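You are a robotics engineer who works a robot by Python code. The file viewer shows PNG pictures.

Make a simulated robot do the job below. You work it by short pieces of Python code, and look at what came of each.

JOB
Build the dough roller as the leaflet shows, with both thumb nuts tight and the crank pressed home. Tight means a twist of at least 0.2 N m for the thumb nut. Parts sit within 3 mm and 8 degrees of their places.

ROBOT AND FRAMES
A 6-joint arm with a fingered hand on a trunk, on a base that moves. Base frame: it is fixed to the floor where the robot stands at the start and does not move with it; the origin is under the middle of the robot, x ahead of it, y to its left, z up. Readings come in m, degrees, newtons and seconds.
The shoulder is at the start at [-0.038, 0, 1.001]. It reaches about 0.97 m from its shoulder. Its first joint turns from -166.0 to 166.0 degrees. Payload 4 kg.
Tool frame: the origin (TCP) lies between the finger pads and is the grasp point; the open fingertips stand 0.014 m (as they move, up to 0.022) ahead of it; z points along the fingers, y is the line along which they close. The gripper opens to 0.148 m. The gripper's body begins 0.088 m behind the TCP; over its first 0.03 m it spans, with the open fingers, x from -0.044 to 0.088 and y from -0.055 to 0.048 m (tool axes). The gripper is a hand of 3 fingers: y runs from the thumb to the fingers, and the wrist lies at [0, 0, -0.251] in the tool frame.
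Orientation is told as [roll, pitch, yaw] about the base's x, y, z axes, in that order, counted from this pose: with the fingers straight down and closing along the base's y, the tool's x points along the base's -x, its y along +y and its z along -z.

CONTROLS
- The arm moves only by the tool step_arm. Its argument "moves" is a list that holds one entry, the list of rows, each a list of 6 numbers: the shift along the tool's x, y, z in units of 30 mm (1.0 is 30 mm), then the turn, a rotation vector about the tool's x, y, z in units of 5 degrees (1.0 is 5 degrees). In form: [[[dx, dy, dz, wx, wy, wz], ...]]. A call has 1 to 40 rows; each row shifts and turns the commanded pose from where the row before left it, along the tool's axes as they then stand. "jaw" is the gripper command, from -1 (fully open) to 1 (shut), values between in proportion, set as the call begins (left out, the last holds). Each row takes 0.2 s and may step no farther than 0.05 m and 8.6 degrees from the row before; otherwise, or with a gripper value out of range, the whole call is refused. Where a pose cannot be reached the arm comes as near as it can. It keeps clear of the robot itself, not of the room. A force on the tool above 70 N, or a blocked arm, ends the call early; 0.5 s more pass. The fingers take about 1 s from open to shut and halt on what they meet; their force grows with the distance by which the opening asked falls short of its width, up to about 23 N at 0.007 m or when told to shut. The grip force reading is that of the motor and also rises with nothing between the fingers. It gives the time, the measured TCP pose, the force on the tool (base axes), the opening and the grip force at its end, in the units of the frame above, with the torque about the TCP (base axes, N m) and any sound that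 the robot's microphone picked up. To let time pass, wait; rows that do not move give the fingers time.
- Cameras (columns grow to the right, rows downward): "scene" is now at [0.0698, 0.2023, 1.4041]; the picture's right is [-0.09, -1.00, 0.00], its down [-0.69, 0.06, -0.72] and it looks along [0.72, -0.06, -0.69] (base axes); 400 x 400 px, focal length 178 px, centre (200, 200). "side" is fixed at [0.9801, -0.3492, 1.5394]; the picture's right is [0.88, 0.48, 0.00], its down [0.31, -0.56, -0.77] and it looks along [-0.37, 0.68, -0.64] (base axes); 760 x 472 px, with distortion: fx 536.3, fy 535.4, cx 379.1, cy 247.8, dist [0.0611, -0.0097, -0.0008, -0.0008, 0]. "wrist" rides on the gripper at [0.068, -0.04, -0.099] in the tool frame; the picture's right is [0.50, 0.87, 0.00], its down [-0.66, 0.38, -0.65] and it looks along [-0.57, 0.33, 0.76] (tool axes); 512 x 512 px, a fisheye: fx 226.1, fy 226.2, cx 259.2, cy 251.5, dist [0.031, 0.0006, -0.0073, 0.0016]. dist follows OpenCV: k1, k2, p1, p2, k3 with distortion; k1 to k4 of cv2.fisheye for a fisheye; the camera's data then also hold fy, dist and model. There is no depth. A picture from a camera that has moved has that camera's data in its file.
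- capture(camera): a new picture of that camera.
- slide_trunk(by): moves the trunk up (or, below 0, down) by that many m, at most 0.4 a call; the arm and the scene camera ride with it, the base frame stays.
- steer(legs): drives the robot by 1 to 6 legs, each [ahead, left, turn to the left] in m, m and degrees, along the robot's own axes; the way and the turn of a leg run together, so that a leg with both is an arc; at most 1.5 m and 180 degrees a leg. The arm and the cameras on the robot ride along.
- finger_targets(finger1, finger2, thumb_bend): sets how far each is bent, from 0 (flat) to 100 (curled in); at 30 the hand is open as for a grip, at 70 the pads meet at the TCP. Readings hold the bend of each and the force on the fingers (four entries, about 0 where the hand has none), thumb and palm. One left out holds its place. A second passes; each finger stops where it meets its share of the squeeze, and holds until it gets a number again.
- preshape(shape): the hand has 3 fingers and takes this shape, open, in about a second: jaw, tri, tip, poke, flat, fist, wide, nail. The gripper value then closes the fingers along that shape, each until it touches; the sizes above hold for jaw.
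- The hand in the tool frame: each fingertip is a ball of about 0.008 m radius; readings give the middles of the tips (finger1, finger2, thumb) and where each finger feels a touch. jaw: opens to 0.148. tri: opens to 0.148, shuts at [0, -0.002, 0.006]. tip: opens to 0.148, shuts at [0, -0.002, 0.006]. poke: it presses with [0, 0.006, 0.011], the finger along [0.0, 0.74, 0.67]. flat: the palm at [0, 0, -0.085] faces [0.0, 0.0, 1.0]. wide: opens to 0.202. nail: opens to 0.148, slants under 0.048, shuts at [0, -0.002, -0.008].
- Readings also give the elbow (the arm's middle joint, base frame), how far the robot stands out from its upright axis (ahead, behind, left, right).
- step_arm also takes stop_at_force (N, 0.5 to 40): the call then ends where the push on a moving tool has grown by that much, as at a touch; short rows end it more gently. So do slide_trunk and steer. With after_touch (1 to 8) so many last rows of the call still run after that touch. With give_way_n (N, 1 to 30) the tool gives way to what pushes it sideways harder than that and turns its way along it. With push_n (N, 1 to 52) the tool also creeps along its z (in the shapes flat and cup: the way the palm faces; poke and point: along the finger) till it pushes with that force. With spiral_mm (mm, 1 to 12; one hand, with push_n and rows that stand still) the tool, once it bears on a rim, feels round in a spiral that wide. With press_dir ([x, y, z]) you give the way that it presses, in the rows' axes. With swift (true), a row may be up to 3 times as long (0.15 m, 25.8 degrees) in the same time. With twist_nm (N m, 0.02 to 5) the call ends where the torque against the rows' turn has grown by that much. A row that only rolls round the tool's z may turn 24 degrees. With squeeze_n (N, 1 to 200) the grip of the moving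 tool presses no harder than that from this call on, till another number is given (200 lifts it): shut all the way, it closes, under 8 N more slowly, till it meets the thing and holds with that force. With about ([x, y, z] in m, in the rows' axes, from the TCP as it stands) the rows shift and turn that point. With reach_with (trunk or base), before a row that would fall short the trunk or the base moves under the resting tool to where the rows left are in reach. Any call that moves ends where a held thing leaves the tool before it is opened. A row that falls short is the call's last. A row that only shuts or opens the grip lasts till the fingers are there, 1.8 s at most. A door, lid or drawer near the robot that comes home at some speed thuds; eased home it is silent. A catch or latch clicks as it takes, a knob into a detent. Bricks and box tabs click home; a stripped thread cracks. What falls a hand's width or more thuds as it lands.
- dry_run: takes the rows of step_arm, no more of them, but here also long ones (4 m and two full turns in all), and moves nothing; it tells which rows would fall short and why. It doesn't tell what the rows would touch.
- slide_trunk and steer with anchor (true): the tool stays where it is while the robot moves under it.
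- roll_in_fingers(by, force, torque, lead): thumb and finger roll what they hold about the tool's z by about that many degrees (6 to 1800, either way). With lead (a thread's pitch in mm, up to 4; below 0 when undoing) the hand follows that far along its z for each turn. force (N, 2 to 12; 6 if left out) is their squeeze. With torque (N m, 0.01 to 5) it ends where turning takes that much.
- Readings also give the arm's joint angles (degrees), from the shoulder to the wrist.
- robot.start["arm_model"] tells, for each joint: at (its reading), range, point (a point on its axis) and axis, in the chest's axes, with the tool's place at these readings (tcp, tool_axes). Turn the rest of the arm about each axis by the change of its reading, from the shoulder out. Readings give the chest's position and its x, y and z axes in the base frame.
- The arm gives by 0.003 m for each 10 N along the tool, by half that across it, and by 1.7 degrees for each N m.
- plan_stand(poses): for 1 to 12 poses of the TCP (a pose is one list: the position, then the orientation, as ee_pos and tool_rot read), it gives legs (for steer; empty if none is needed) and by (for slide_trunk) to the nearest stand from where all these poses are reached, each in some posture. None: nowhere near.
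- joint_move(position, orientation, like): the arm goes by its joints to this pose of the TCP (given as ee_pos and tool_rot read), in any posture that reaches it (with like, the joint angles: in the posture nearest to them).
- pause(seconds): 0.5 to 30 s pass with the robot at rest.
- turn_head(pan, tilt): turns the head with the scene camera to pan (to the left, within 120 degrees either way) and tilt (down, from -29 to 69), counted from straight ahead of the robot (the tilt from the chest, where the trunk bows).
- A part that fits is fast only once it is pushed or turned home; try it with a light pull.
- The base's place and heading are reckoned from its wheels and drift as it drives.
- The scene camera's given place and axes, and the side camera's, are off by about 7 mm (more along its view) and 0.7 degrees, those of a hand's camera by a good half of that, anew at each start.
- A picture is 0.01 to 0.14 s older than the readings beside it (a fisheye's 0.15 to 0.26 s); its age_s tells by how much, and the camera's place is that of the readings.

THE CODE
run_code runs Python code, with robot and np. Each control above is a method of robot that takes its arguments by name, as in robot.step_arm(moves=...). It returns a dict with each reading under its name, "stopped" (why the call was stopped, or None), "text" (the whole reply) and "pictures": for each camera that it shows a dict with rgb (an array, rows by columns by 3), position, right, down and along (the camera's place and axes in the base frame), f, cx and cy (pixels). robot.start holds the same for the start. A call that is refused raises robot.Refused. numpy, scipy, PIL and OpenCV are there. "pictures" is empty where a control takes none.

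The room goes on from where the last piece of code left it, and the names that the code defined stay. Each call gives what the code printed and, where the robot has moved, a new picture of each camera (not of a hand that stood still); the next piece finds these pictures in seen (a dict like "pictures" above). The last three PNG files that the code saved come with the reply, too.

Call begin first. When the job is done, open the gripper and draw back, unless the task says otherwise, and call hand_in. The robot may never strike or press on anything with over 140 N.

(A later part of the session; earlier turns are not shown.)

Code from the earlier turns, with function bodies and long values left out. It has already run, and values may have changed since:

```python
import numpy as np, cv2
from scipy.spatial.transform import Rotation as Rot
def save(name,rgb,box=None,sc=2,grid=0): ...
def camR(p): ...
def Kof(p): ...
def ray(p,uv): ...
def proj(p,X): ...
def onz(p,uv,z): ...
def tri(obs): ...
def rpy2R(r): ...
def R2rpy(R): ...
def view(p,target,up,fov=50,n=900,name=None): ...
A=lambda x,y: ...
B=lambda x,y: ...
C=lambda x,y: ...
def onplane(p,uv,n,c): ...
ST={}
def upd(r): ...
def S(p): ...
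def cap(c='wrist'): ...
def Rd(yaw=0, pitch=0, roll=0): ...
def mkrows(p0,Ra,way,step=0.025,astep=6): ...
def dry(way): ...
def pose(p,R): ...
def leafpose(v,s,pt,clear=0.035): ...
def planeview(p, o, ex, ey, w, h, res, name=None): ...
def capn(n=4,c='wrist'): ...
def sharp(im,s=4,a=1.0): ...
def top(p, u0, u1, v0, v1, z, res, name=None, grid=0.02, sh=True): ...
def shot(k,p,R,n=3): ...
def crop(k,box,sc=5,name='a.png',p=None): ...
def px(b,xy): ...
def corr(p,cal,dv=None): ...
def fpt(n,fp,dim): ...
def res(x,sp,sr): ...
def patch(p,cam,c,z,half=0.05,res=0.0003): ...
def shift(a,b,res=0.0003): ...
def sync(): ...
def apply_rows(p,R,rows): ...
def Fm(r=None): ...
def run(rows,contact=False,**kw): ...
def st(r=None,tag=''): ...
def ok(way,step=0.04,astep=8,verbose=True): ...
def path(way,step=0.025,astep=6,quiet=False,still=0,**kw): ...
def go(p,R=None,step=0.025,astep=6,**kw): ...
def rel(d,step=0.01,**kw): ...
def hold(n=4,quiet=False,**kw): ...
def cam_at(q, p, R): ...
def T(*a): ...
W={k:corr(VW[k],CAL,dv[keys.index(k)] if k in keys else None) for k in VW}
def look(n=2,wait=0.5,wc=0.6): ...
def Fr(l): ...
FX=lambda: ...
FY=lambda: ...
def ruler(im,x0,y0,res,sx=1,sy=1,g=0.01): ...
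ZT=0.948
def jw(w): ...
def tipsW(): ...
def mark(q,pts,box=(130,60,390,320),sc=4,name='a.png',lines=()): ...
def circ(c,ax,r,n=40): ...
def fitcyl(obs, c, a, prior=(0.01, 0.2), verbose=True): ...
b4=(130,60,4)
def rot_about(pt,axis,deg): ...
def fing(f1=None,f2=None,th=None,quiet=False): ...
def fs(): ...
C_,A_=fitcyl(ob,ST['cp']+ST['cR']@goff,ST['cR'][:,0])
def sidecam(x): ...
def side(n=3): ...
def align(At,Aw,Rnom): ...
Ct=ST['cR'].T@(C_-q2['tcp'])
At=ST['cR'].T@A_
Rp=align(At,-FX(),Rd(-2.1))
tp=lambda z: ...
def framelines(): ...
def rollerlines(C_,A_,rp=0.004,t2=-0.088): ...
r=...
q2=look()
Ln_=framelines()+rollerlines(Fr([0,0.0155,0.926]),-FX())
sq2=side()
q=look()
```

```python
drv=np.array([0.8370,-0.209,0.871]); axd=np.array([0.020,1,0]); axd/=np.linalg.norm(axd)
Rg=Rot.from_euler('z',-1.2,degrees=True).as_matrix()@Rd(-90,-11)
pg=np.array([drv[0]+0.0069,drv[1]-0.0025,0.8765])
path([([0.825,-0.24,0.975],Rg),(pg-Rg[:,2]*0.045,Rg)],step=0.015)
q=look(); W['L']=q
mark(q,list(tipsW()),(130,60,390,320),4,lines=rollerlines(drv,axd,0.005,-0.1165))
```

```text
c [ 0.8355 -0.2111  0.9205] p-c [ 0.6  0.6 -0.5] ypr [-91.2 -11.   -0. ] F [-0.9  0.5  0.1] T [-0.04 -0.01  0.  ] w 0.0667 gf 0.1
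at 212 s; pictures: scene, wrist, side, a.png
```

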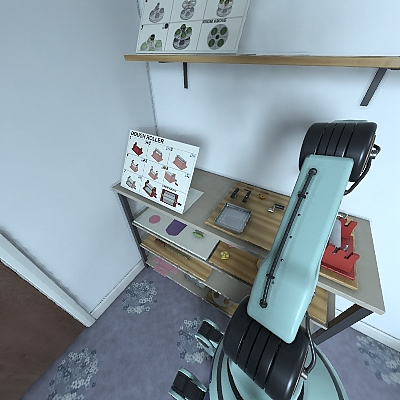

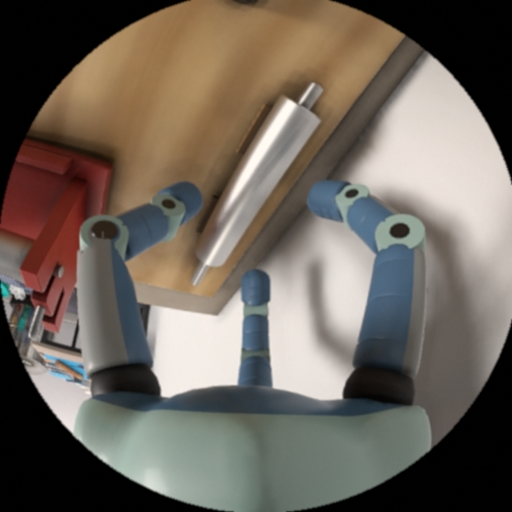

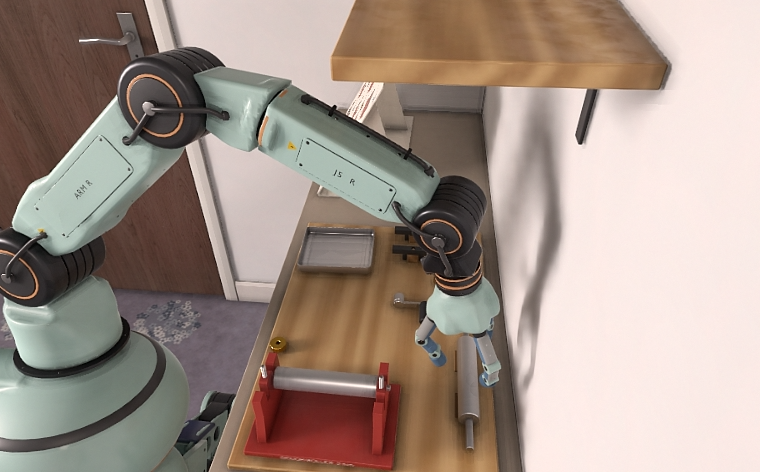

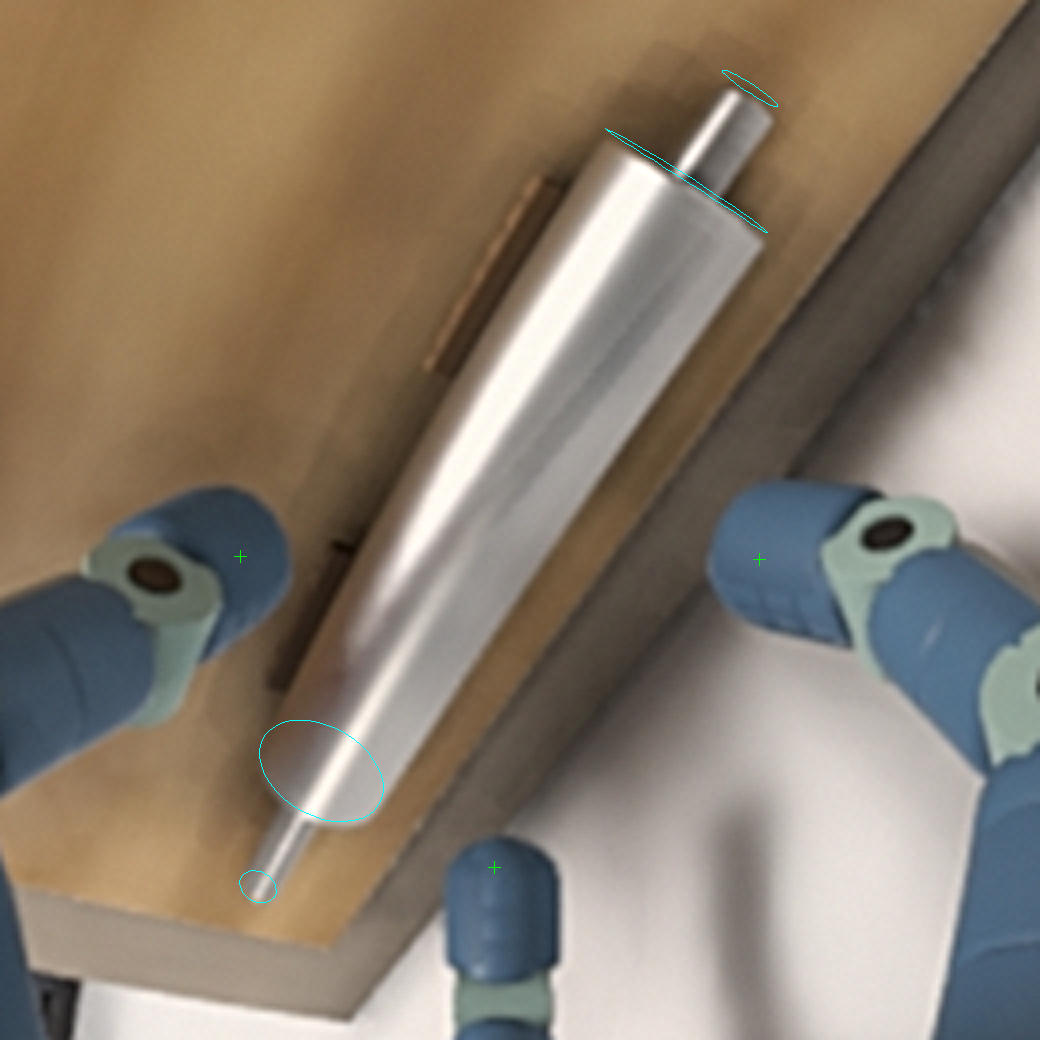

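```python
drv[1]=-0.2107; pg=np.array([drv[0]+0.0071,drv[1]-0.0027,0.8765])
go(pg-Rg[:,2]*0.015,Rg,step=0.008,stop_at_force=4,quiet=True)
r=go(pg,Rg,step=0.003,stop_at_force=3)
for w_ in [0.046,0.040,0.035,0.0312]:
    r=hold(6,jaw=jw(w_),quiet=True); fs()
q1=look()
rel([0,0,0.012],step=0.003,contact=True); r=hold(8); fs()
q2=look()
crop(None,(130,60,390,340),4,'a.png',q1);crop(None,(130,60,390,340),4,'b.png',q2);
```

```text
c [ 0.8439 -0.213   0.8766] p-c [-1.1  2.   0.7] ypr [-91.2 -11.   -0. ] F [-0.5  0.1  0.9] T [-0.03  0.03  0.01] w 0.0667 gf 0.1 
    {'touch': [None, None, [-0.001, -0.0443, 0.0146]]}
   bend [59.0, 58.0, 57.0] ff [0.5, 0.0, 0.1, 0.1, 0.3, 0.0] tips [[24.0, 13.8, 6.3], [-24.9, 14.6, 5.5], [0.2, -29.5, 4.0]] F [-0.1 -0.   0.5]
   bend [61.0, 61.0, 58.0] ff [2.0, 1.8, 0.0, 0.1, 4.2, 0.0] tips [[23.0, 13.2, 4.7], [-21.7, 13.6, 5.1], [-0.4, -29.7, 4.3]] F [-0.3 -0.   0.2]
   bend [64.0, 64.0, 59.0] ff [1.7, 1.4, 0.1, 0.0, 3.2, 0.0] tips [[16.5, 13.5, 4.0], [-15.6, 12.6, 3.1], [-0.7, -29.8, 6.4]] F [-0.1 -0.  -0. ]
   bend [66.0, 66.0, 60.0] ff [3.5, 3.6, 0.1, 0.0, 6.0, 0.0] tips [[12.9, 12.6, 3.6], [-12.9, 12.6, 2.9], [-0.2, -27.6, 7.2]] F [-0.1  0.   1. ]
 c [ 0.8439 -0.213   0.8886] p-c [-0.2  1.2  0.6] ypr [-91.2 -11.   -0. ] F [-0.  -0.9 -3.1] T [ 0.    0.01 -0.01] w 0.0329 gf 7.8 
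    {'touch': [[0.0135, 0.006, 0.0057], [-0.0132, 0.0061, 0.0071], [0.0002, -0.0217, 0.0072]]}
hold c [ 0.8439 -0.213   0.8886] p-c [-0.1  1.1  0.3] ypr [-91.2 -11.   -0. ] F [-0.3 -0.  -2.6] T [ 0.05 -0.03  0.03] w 0.0334 gf 7.7 
    {'touch': [[0.0139, 0.0059, 0.0072], [-0.0147, 0.0068, 0.0069], [0.0011, -0.0219, 0.0072]]}
   bend [66.0, 66.0, 60.0] ff [3.5, 3.6, 0.0, 0.0, 7.6, 0.0] tips [[14.0, 12.0, 2.9], [-12.7, 11.4, 2.8], [0.3, -26.4, 5.9]] F [-0.3 -0.  -2.6]
at 227 s; pictures: scene, wrist, side, a.png, b.png
```

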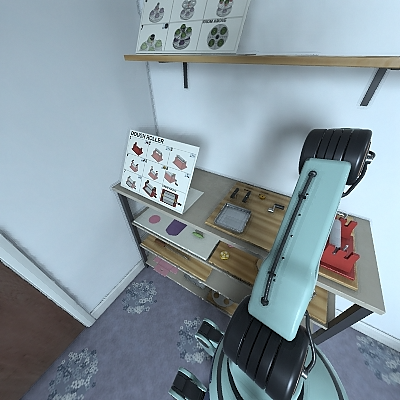

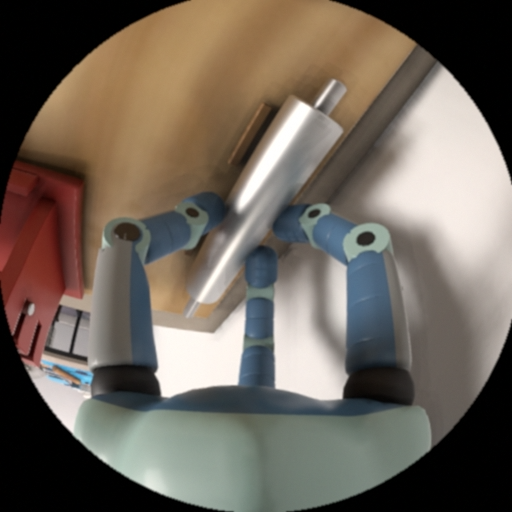

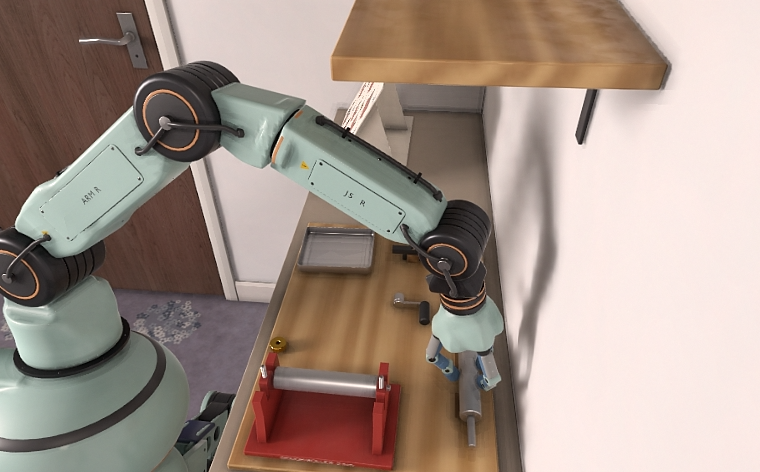

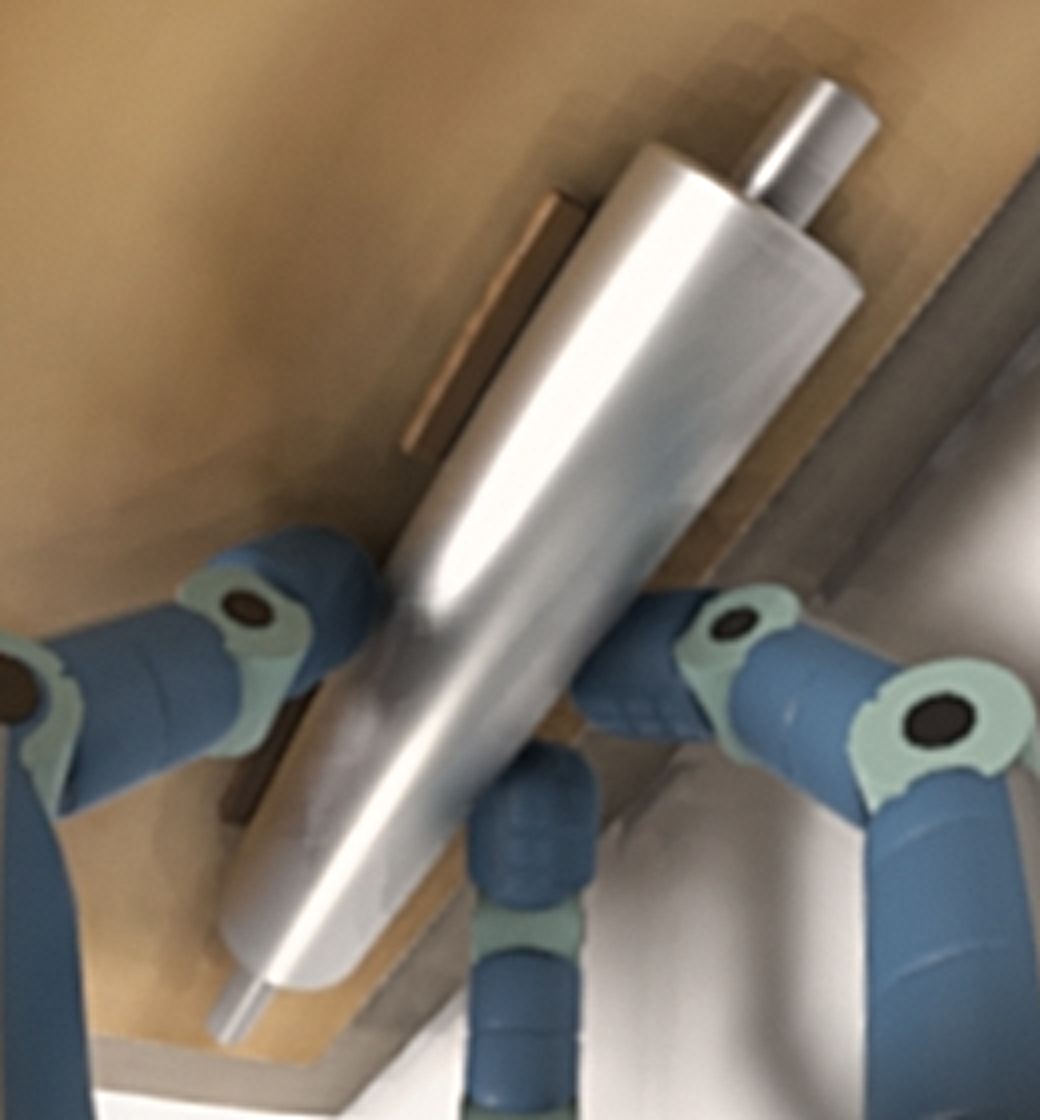

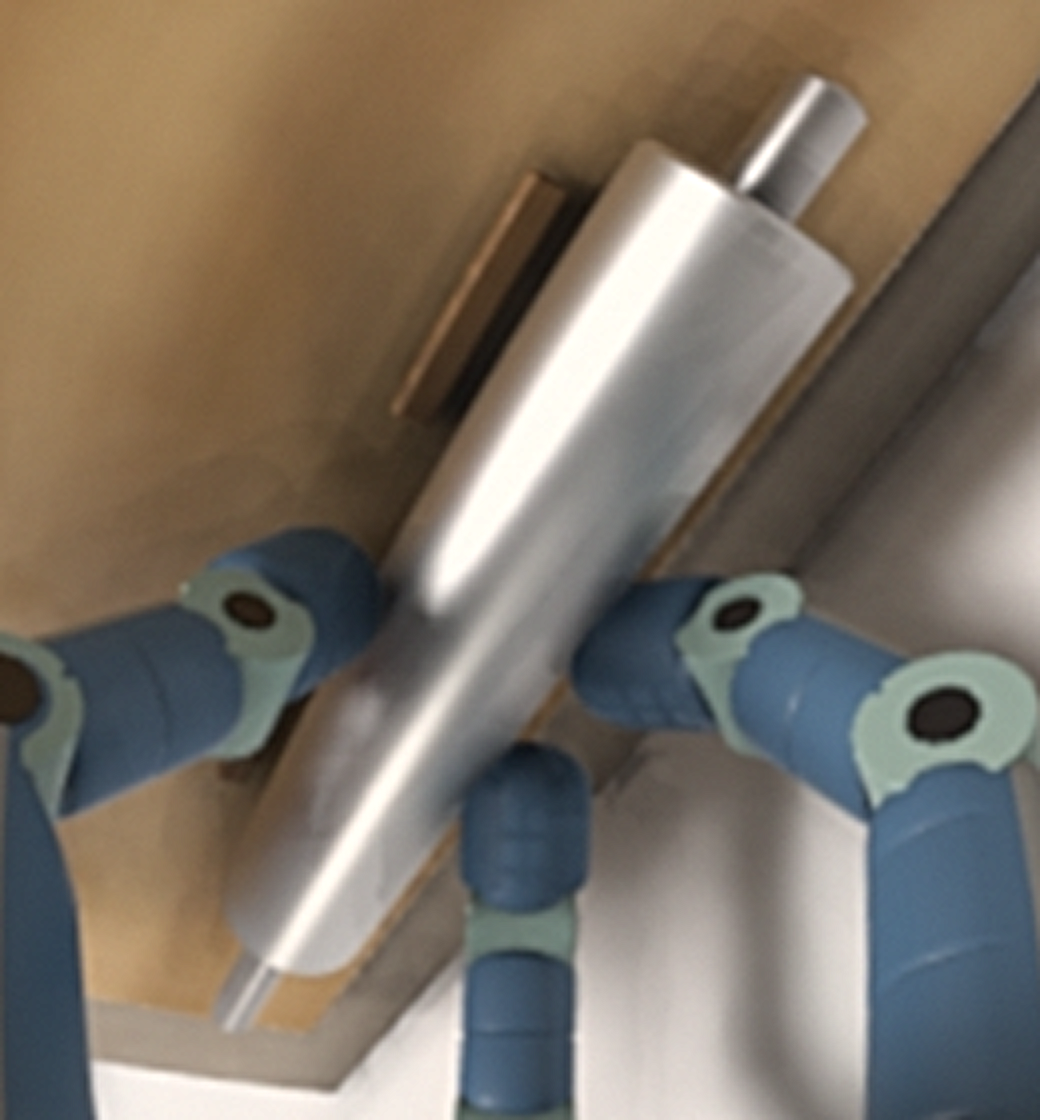

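```python
def inhand(q,C_,A_): print('in hand',q['Rt'].T@(C_-q['tcp']),q['Rt'].T@A_); return q['Rt'].T@(C_-q['tcp']),q['Rt'].T@A_
ob=[(q2,'sil',px(b4,t),0.015,0) for t in [(633,148),(530,305),(395,545),(228,900),(853,290),(720,470),(650,563),(430,848),(360,950)]]
ob+=[(q2,'pt',px(b4,(836,98)),0,0.088),(q2,'rim',px(b4,(310,975)),0.015,-0.07),(q2,'rim',px(b4,(640,140)),0.015,0.07),(q2,'rim',px(b4,(853,280)),0.015,0.07),(q2,'rim',px(b4,(230,1032)),0.005,-0.1165)]
inhand(q2,*fitcyl(ob,drv+[0,0,0.012],axd))
ob=[(q1,'sil',px(b4,t),0.015,0) for t in [(640,152),(535,305),(400,545),(222,910),(863,298),(730,475),(660,570),(440,850),(360,965)]]
ob+=[(q1,'pt',px(b4,(847,102)),0,0.088),(q1,'rim',px(b4,(305,990)),0.015,-0.07),(q1,'rim',px(b4,(647,146)),0.015,0.07),(q1,'rim',px(b4,(863,288)),0.015,0.07),(q1,'rim',px(b4,(225,1045)),0.005,-0.1165)]
inhand(q1,*fitcyl(ob,drv,axd))
upd(robot.pause(seconds=3)); st(); fs(); q3=look()
crop(None,(130,60,390,340),4,'b.png',q3);
```

```text
C [ 0.8395 -0.2108  0.8781] A [0.0079 0.9999 0.0086] res [ 0.7  2.3  1.5 -5.8  0.3  0.7  0.3 -4.1 -2.3 -0.9 -3.3  1.3  1.   1.6  0.4] sd [0.0002 0.0002 0.0004 0.0039 0.0047]
in hand [ 0.0014 -0.0067  0.0093] [ 0.9999 -0.0115 -0.0092]
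C [ 0.8386 -0.2109  0.8701] A [0.0126 0.9999 0.005 ] res [ 0.3  3.   1.5 -3.9  0.   0.2  0.7 -3.4 -0.8 -1.1 -3.2  0.8  0.3  1.9  0.1] sd [0.0002 0.0001 0.0004 0.0038 0.0045]
in hand [ 0.0012 -0.0065  0.006 ] [ 1.     -0.0076 -0.0048]
 c [ 0.8439 -0.213   0.8886] p-c [-0.1  1.1  0.3] ypr [-91.2 -11.   -0. ] F [ 0.   0.1 -2.9] T [ 0.03  0.02 -0.01] w 0.0334 gf 7.4 
    {'touch': [[0.0142, 0.006, 0.0066], [-0.0135, 0.0051, 0.0069], [0.0002, -0.022, 0.0064]]}
   bend [66.0, 66.0, 60.0] ff [3.7, 3.6, 0.0, 0.0, 7.5, 0.1] tips [[14.0, 12.0, 2.9], [-12.7, 11.4, 2.8], [0.3, -26.4, 5.9]] F [ 0.   0.1 -2.9]
at 231 s; pictures: scene, wrist, side, b.png
```

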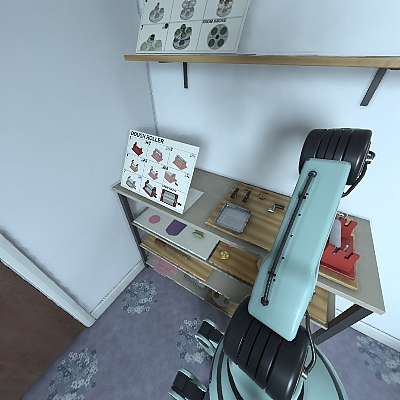

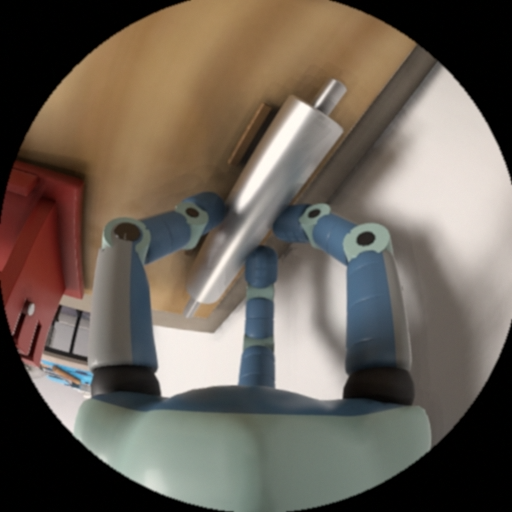

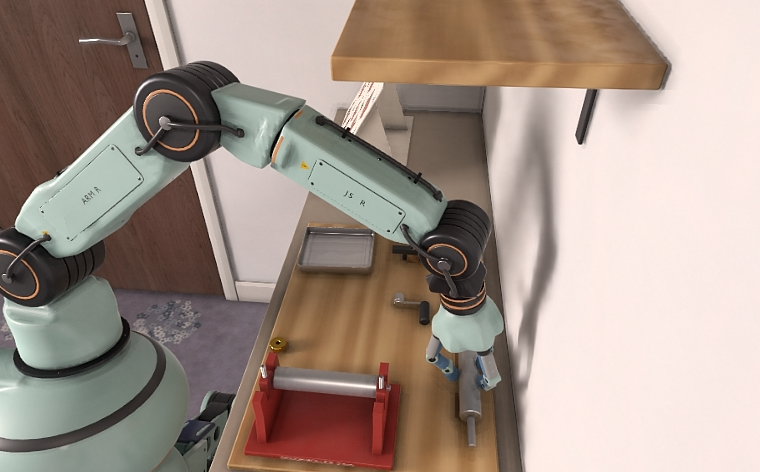

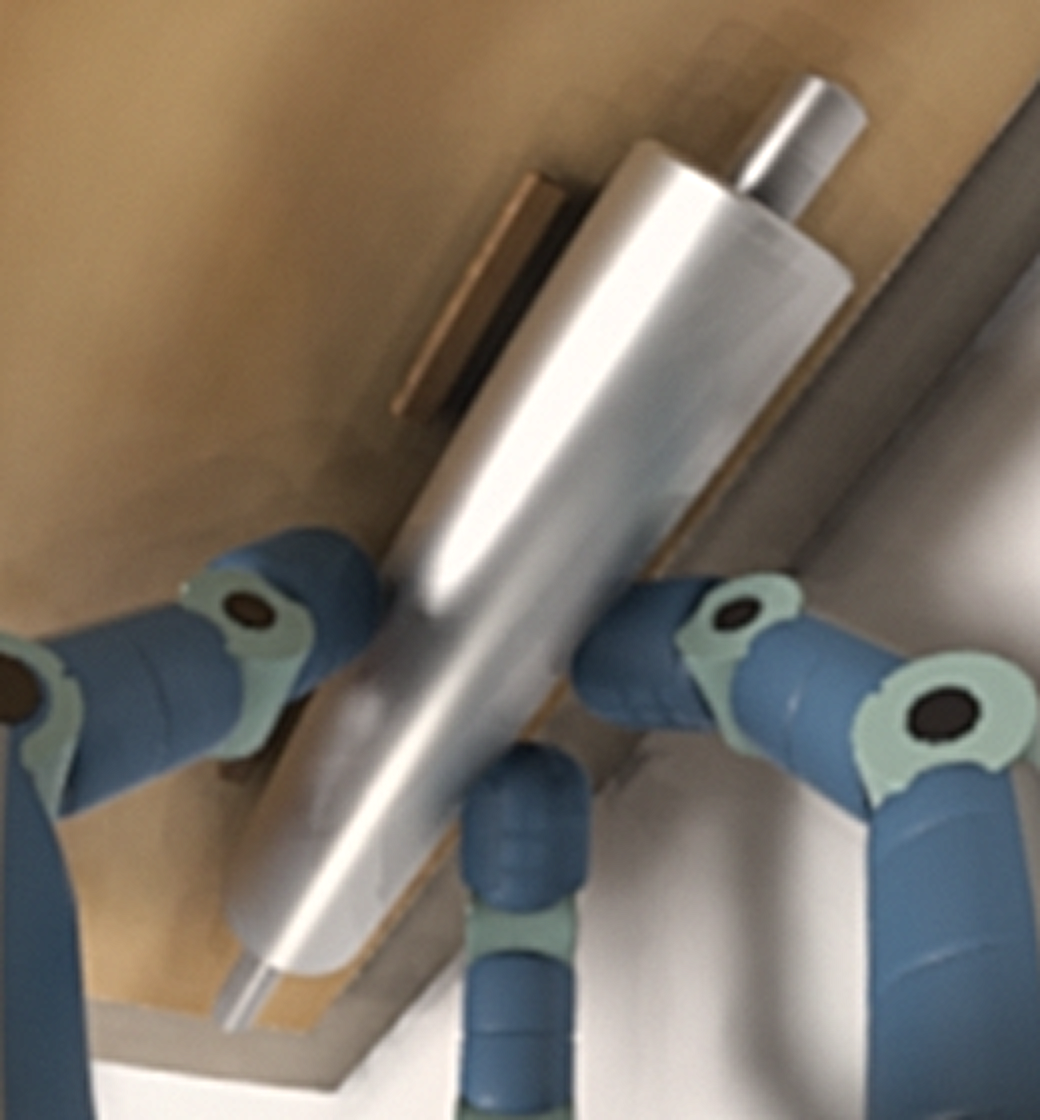

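```python
r=rel([0,0,-0.0095],step=0.0015,stop_at_force=3.0,contact=True); hold(4)
hold(7,jaw=jw(0.058),quiet=True); fs()
Rg=Rot.from_euler('z',-0.9,degrees=True).as_matrix()@Rd(-90,-5)
pg=np.array([0.8380+0.0072,-0.2109-0.0025,0.8735])
go(pg+[0,0,0.006],Rg,astep=1.5,stop_at_force=3,quiet=True)
go(pg,Rg,step=0.002,stop_at_force=3)
for w_ in [0.046,0.040,0.035,0.0305]:
    r=hold(6,jaw=jw(w_),quiet=True); fs()
q1=look()
rel([0,0,0.012],step=0.002,contact=True); r=hold(8); fs()
q2=look()
crop(None,(130,60,390,340),4,'a.png',q1);crop(None,(130,60,390,340),4,'b.png',q2);
```

```text
c [ 0.8426 -0.2123  0.8814] p-c [0. 0. 0.] ypr [-91.2 -11.   -0. ] F [-1.5 -0.7 -2.1] T [0.01 0.01 0.  ] w 0.0333 gf 8.7 STOP stopped in row 7: the force on the tool changed by as much as was aske
    {'touch': [[0.0128, 0.0054, 0.0068], [-0.0121, 0.0058, 0.007], [0.0001, -0.0219, 0.0077]]}
hold c [ 0.8426 -0.2123  0.8814] p-c [ 0.2 -0.1  0. ] ypr [-91.2 -11.   -0. ] F [-1.1 -0.1 -2.5] T [ 0.02 -0.03 -0.01] w 0.0338 gf 9.0 
    {'touch': [[0.0128, 0.006, 0.0067], [-0.0129, 0.0056, 0.0073], [0.0007, -0.0218, 0.0068]]}
   bend [54.0, 54.0, 55.0] ff [0.1, 0.1, 0.0, 0.0, 0.1, 0.0] tips [[32.0, 18.8, 5.8], [-31.6, 19.4, 6.1], [0.3, -37.5, 6.4]] F [-0.1  0.1 -0.4]
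 c [ 0.8451 -0.2134  0.8735] p-c [-0.2  0.1 -0.1] ypr [-90.8  -5.2  -0.2] F [-0.7  0.3  0.4] T [0.02 0.   0.  ] w 0.0576 gf 0.0 
   bend [58.0, 58.0, 58.0] ff [0.1, 0.0, 0.0, 0.0, 0.1, 0.0] tips [[26.7, 15.9, 5.6], [-26.8, 15.0, 6.4], [-0.4, -30.6, 6.8]] F [0.1 0.  0.2]
   bend [61.0, 60.0, 58.0] ff [1.7, 1.5, 0.0, 0.0, 3.1, 0.0] tips [[22.4, 13.5, 5.2], [-23.0, 13.0, 5.0], [-0.2, -28.8, 5.7]] F [-0.3  0.1  0. ]
   bend [67.0, 67.0, 59.0] ff [3.3, 3.4, 0.0, 0.0, 6.8, 0.0] tips [[11.6, 12.1, 2.6], [-12.0, 12.1, 1.5], [-0.2, -28.8, 5.7]] F [0.  0.  0.1]
   bend [70.0, 70.0, 60.0] ff [6.3, 6.0, 0.0, 0.0, 11.9, 0.0] tips [[8.2, 10.7, 0.8], [-8.9, 10.4, 1.2], [-0.2, -28.8, 5.7]] F [ 0.  -0.2  0.1]
 c [ 0.8451 -0.2134  0.8855] p-c [ 1.1 -0.4 -0.5] ypr [-90.8  -4.9   0.2] F [ 0.3 -0.7 -2.7] T [-0.01  0.01  0.02] w 0.0338 gf 10.3 
    {'touch': [[0.0097, 0.006, 0.0016], [-0.0106, 0.0075, 0.0022], [0.0005, -0.023, 0.0059]]}
hold c [ 0.8451 -0.2134  0.8855] p-c [ 1.1 -0.4 -0.6] ypr [-90.8  -4.9   0.2] F [-0.3 -0.1 -3.1] T [-0.03 -0.01  0.  ] w 0.0325 gf 6.8 
    {'touch': [[0.0104, 0.0072, 0.0034], [-0.0094, 0.0069, 0.0023], [0.0002, -0.0232, 0.0072]]}
   bend [68.0, 68.0, 60.0] ff [2.7, 2.6, 0.0, 0.1, 5.6, 0.0] tips [[9.3, 13.3, 1.9], [-9.9, 13.4, 1.8], [-0.5, -28.2, 7.0]] F [-0.3 -0.1 -3.1]
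at 250 s; pictures: scene, wrist, side, a.png, b.png
```

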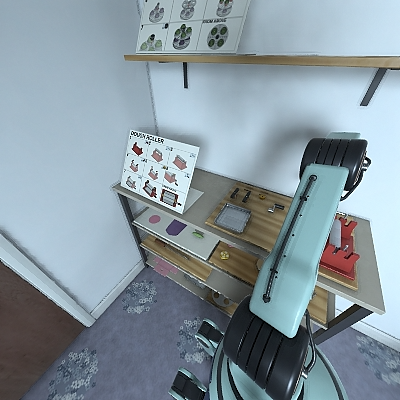

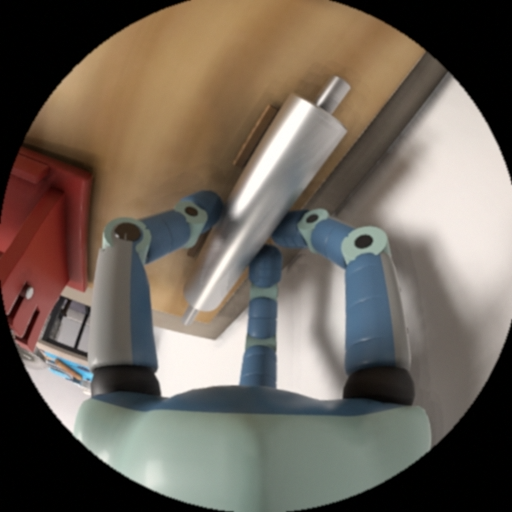

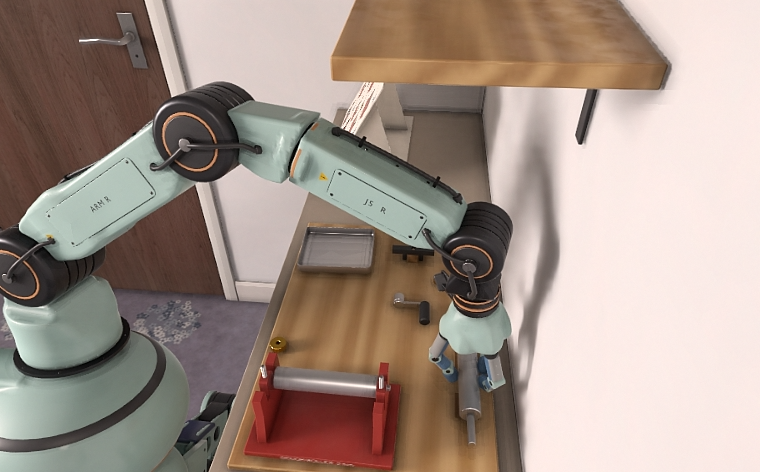

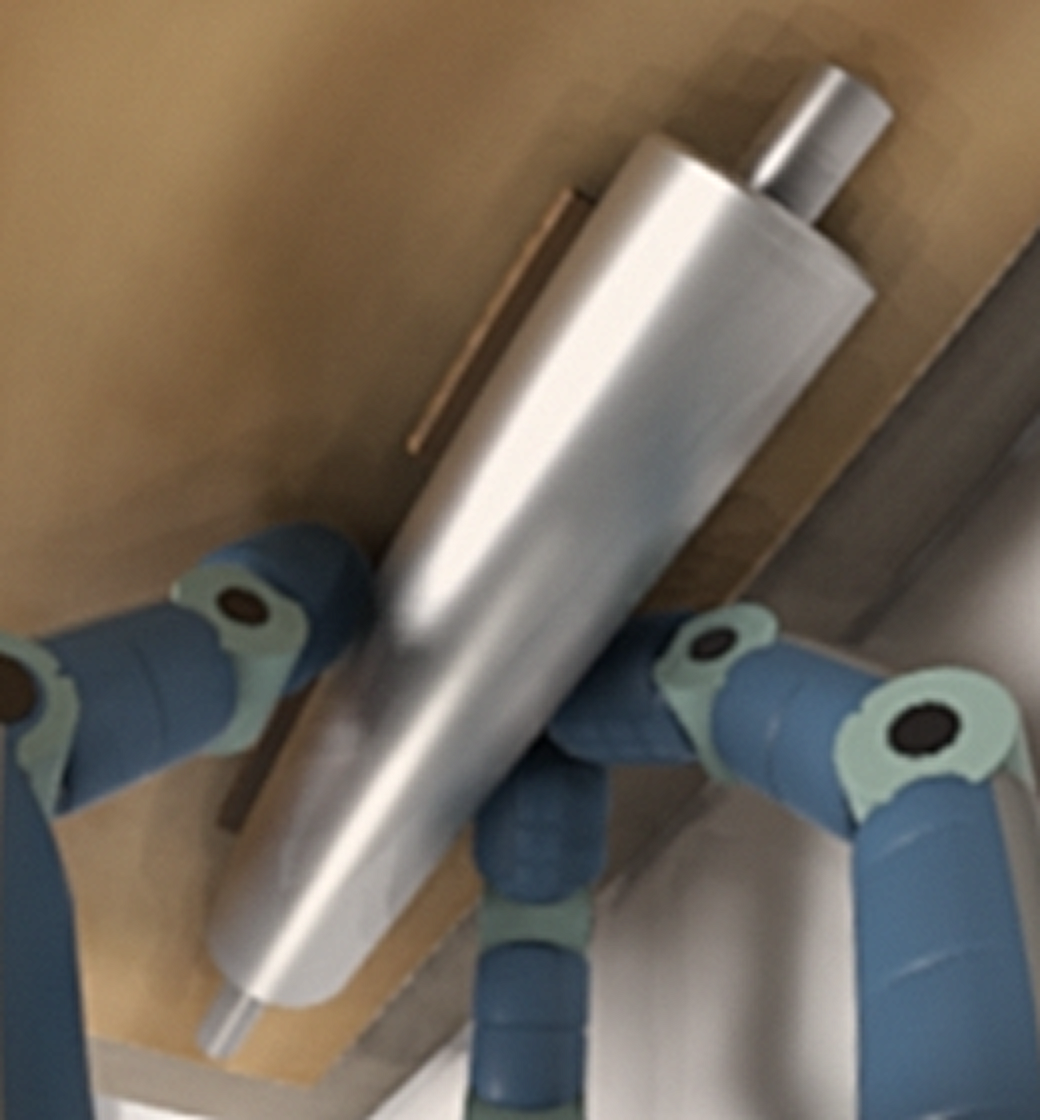

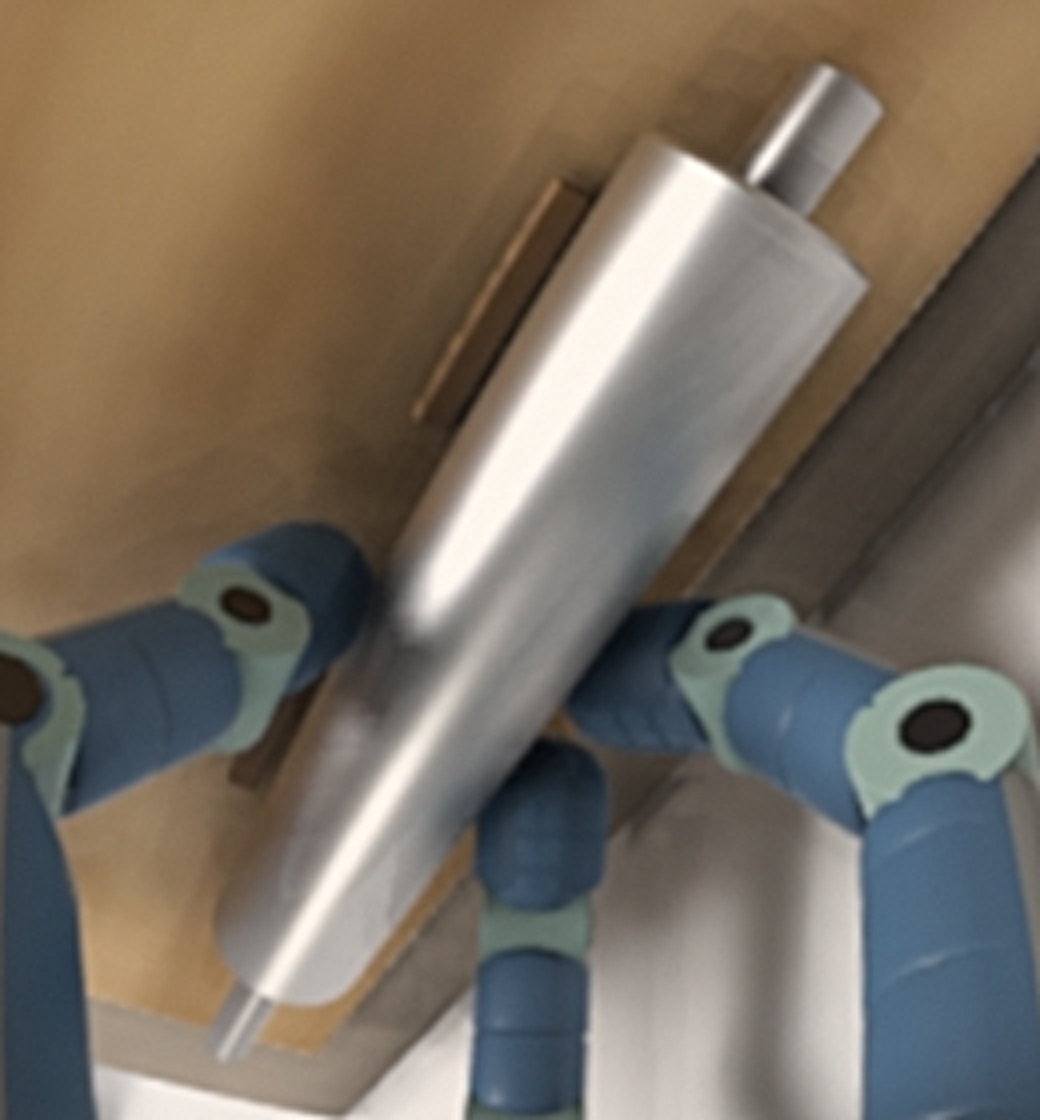

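```python
for i in range(4):
    r=hold(5,jaw=jw(0.026),squeeze_n=10,quiet=True); fs()
q2=look()
crop(None,(130,60,390,340),4,'b.png',q2);
```

```text
bend [69.0, 69.0, 61.0] ff [6.1, 5.6, 0.1, 0.0, 12.2, 0.0] tips [[7.8, 12.8, 1.8], [-8.0, 11.5, 1.5], [-0.5, -28.2, 7.0]] F [-0.  -0.1 -2.9]
   bend [69.0, 69.0, 61.0] ff [5.7, 5.8, 0.0, 0.0, 12.1, 0.0] tips [[8.2, 13.2, 1.8], [-9.2, 12.2, 1.7], [-0.5, -28.2, 7.0]] F [-0.  -0.  -2.8]
   bend [69.0, 69.0, 61.0] ff [6.0, 5.1, 0.0, 0.0, 11.5, 0.0] tips [[8.2, 13.2, 1.8], [-7.1, 13.5, 0.9], [-0.2, -27.5, 7.4]] F [ 0.   0.1 -3.1]
   bend [69.0, 69.0, 61.0] ff [5.8, 5.0, 0.1, 0.0, 11.2, 0.1] tips [[8.2, 13.2, 1.8], [-7.1, 13.5, 0.9], [-0.2, -27.5, 7.4]] F [-0.  -0.2 -3.1]
at 255 s; pictures: scene, wrist, side, b.png
```

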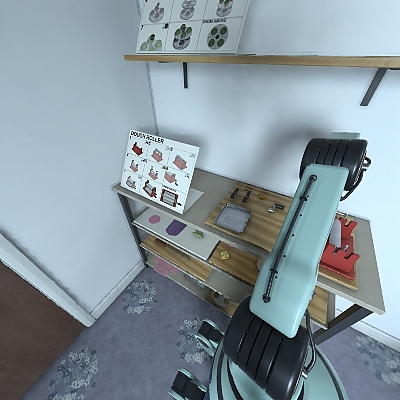

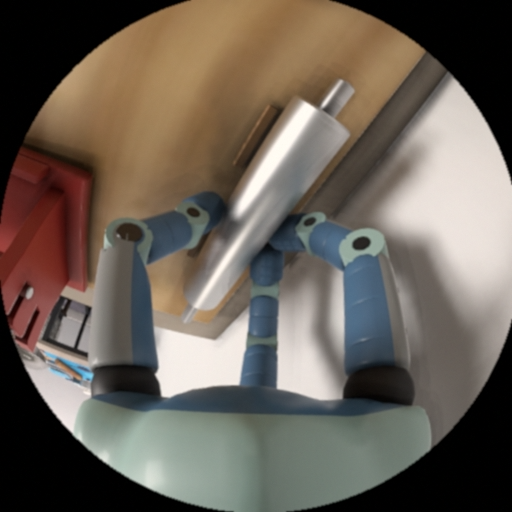

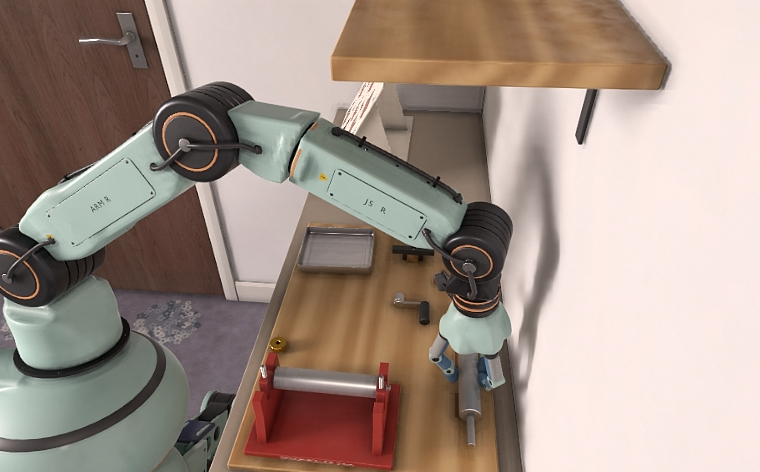

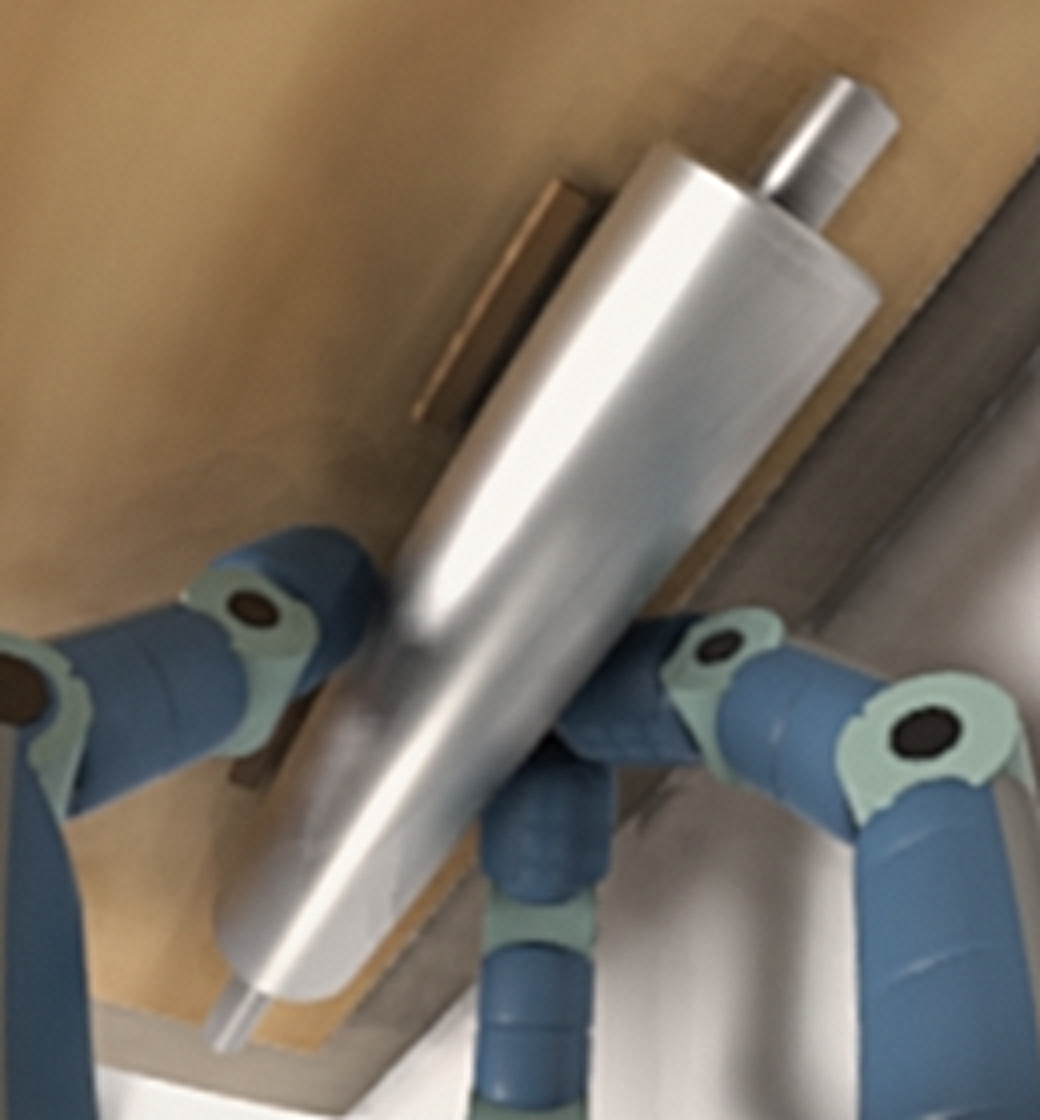

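```python
path([(ST['cp']+[-0.004,0,0.035],None),([0.80,-0.12,0.95],None),([0.68,-0.08,0.96],Rd(-91,0))],step=0.012,astep=3); fs()
path([([0.645,-0.08,0.97],Rd(-2.1,0))],step=0.012,astep=4); fs()
Rn=Rot.from_euler('z',-2.1,degrees=True).as_matrix()@Rd(0,0,55)
path([([0.64,-0.08,1.015],Rd(-2.1,0)),([0.64,-0.10,1.015],Rn)],step=0.012,astep=3); fs()
q2=look(); sq2=side()
crop(None,(130,60,390,340),4,'a.png',q2); crop(None,(260,220,460,340),6,'b.png',sq2);
```

```text
c [ 0.6802 -0.0801  0.96  ] p-c [ 0.5 -0.4  0.1] ypr [-90.8   0.2   0.2] F [ 0.3  0.1 -3.6] T [-0.02 -0.02  0.01] w 0.03 gf 10.2 
    {'touch': [[0.0084, 0.0073, 0.0017], [-0.0077, 0.0072, 0.0022], [0.0, -0.0222, 0.0063]]}
   bend [69.0, 69.0, 61.0] ff [6.2, 5.7, 0.0, 0.1, 12.2, 0.0] tips [[8.2, 13.2, 1.8], [-7.1, 13.5, 0.9], [-0.2, -27.5, 7.4]] F [ 0.3  0.1 -3.6]
 c [ 0.6451 -0.0802  0.9699] p-c [ 0.5 -0.6 -0.4] ypr [-2.2  0.4  0.3] F [-0.2 -0.  -3. ] T [0.04 0.02 0.03] w 0.0294 gf 10.2 
    {'touch': [[0.0083, 0.0071, 0.0022], [-0.008, 0.0067, 0.0023], [0.0003, -0.0221, 0.0071]]}
   bend [68.0, 69.0, 61.0] ff [6.0, 5.2, 0.0, 0.0, 11.1, 0.0] tips [[8.2, 13.2, 1.8], [-9.1, 12.9, 2.1], [-0.2, -27.5, 7.4]] F [-0.2 -0.  -3. ]
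 c [ 0.6397 -0.0999  1.0152] p-c [-1.6  0.6  1.1] ypr [-1.4 -2.  54.8] F [ 0.2  0.5 -2.3] T [ 0.03 -0.    0.  ] w 0.0301 gf 10.5 
    {'touch': [[0.0077, 0.0054, 0.0019], [-0.0077, 0.0058, 0.003], [0.0, -0.0233, 0.0068]]}
   bend [69.0, 69.0, 60.0] ff [5.8, 5.6, 0.0, 0.0, 13.9, 0.1] tips [[8.1, 12.4, 1.9], [-8.6, 11.0, 2.3], [0.3, -28.2, 6.7]] F [ 0.2  0.5 -2.3]
at 271 s; pictures: scene, wrist, side, a.png, b.png
```

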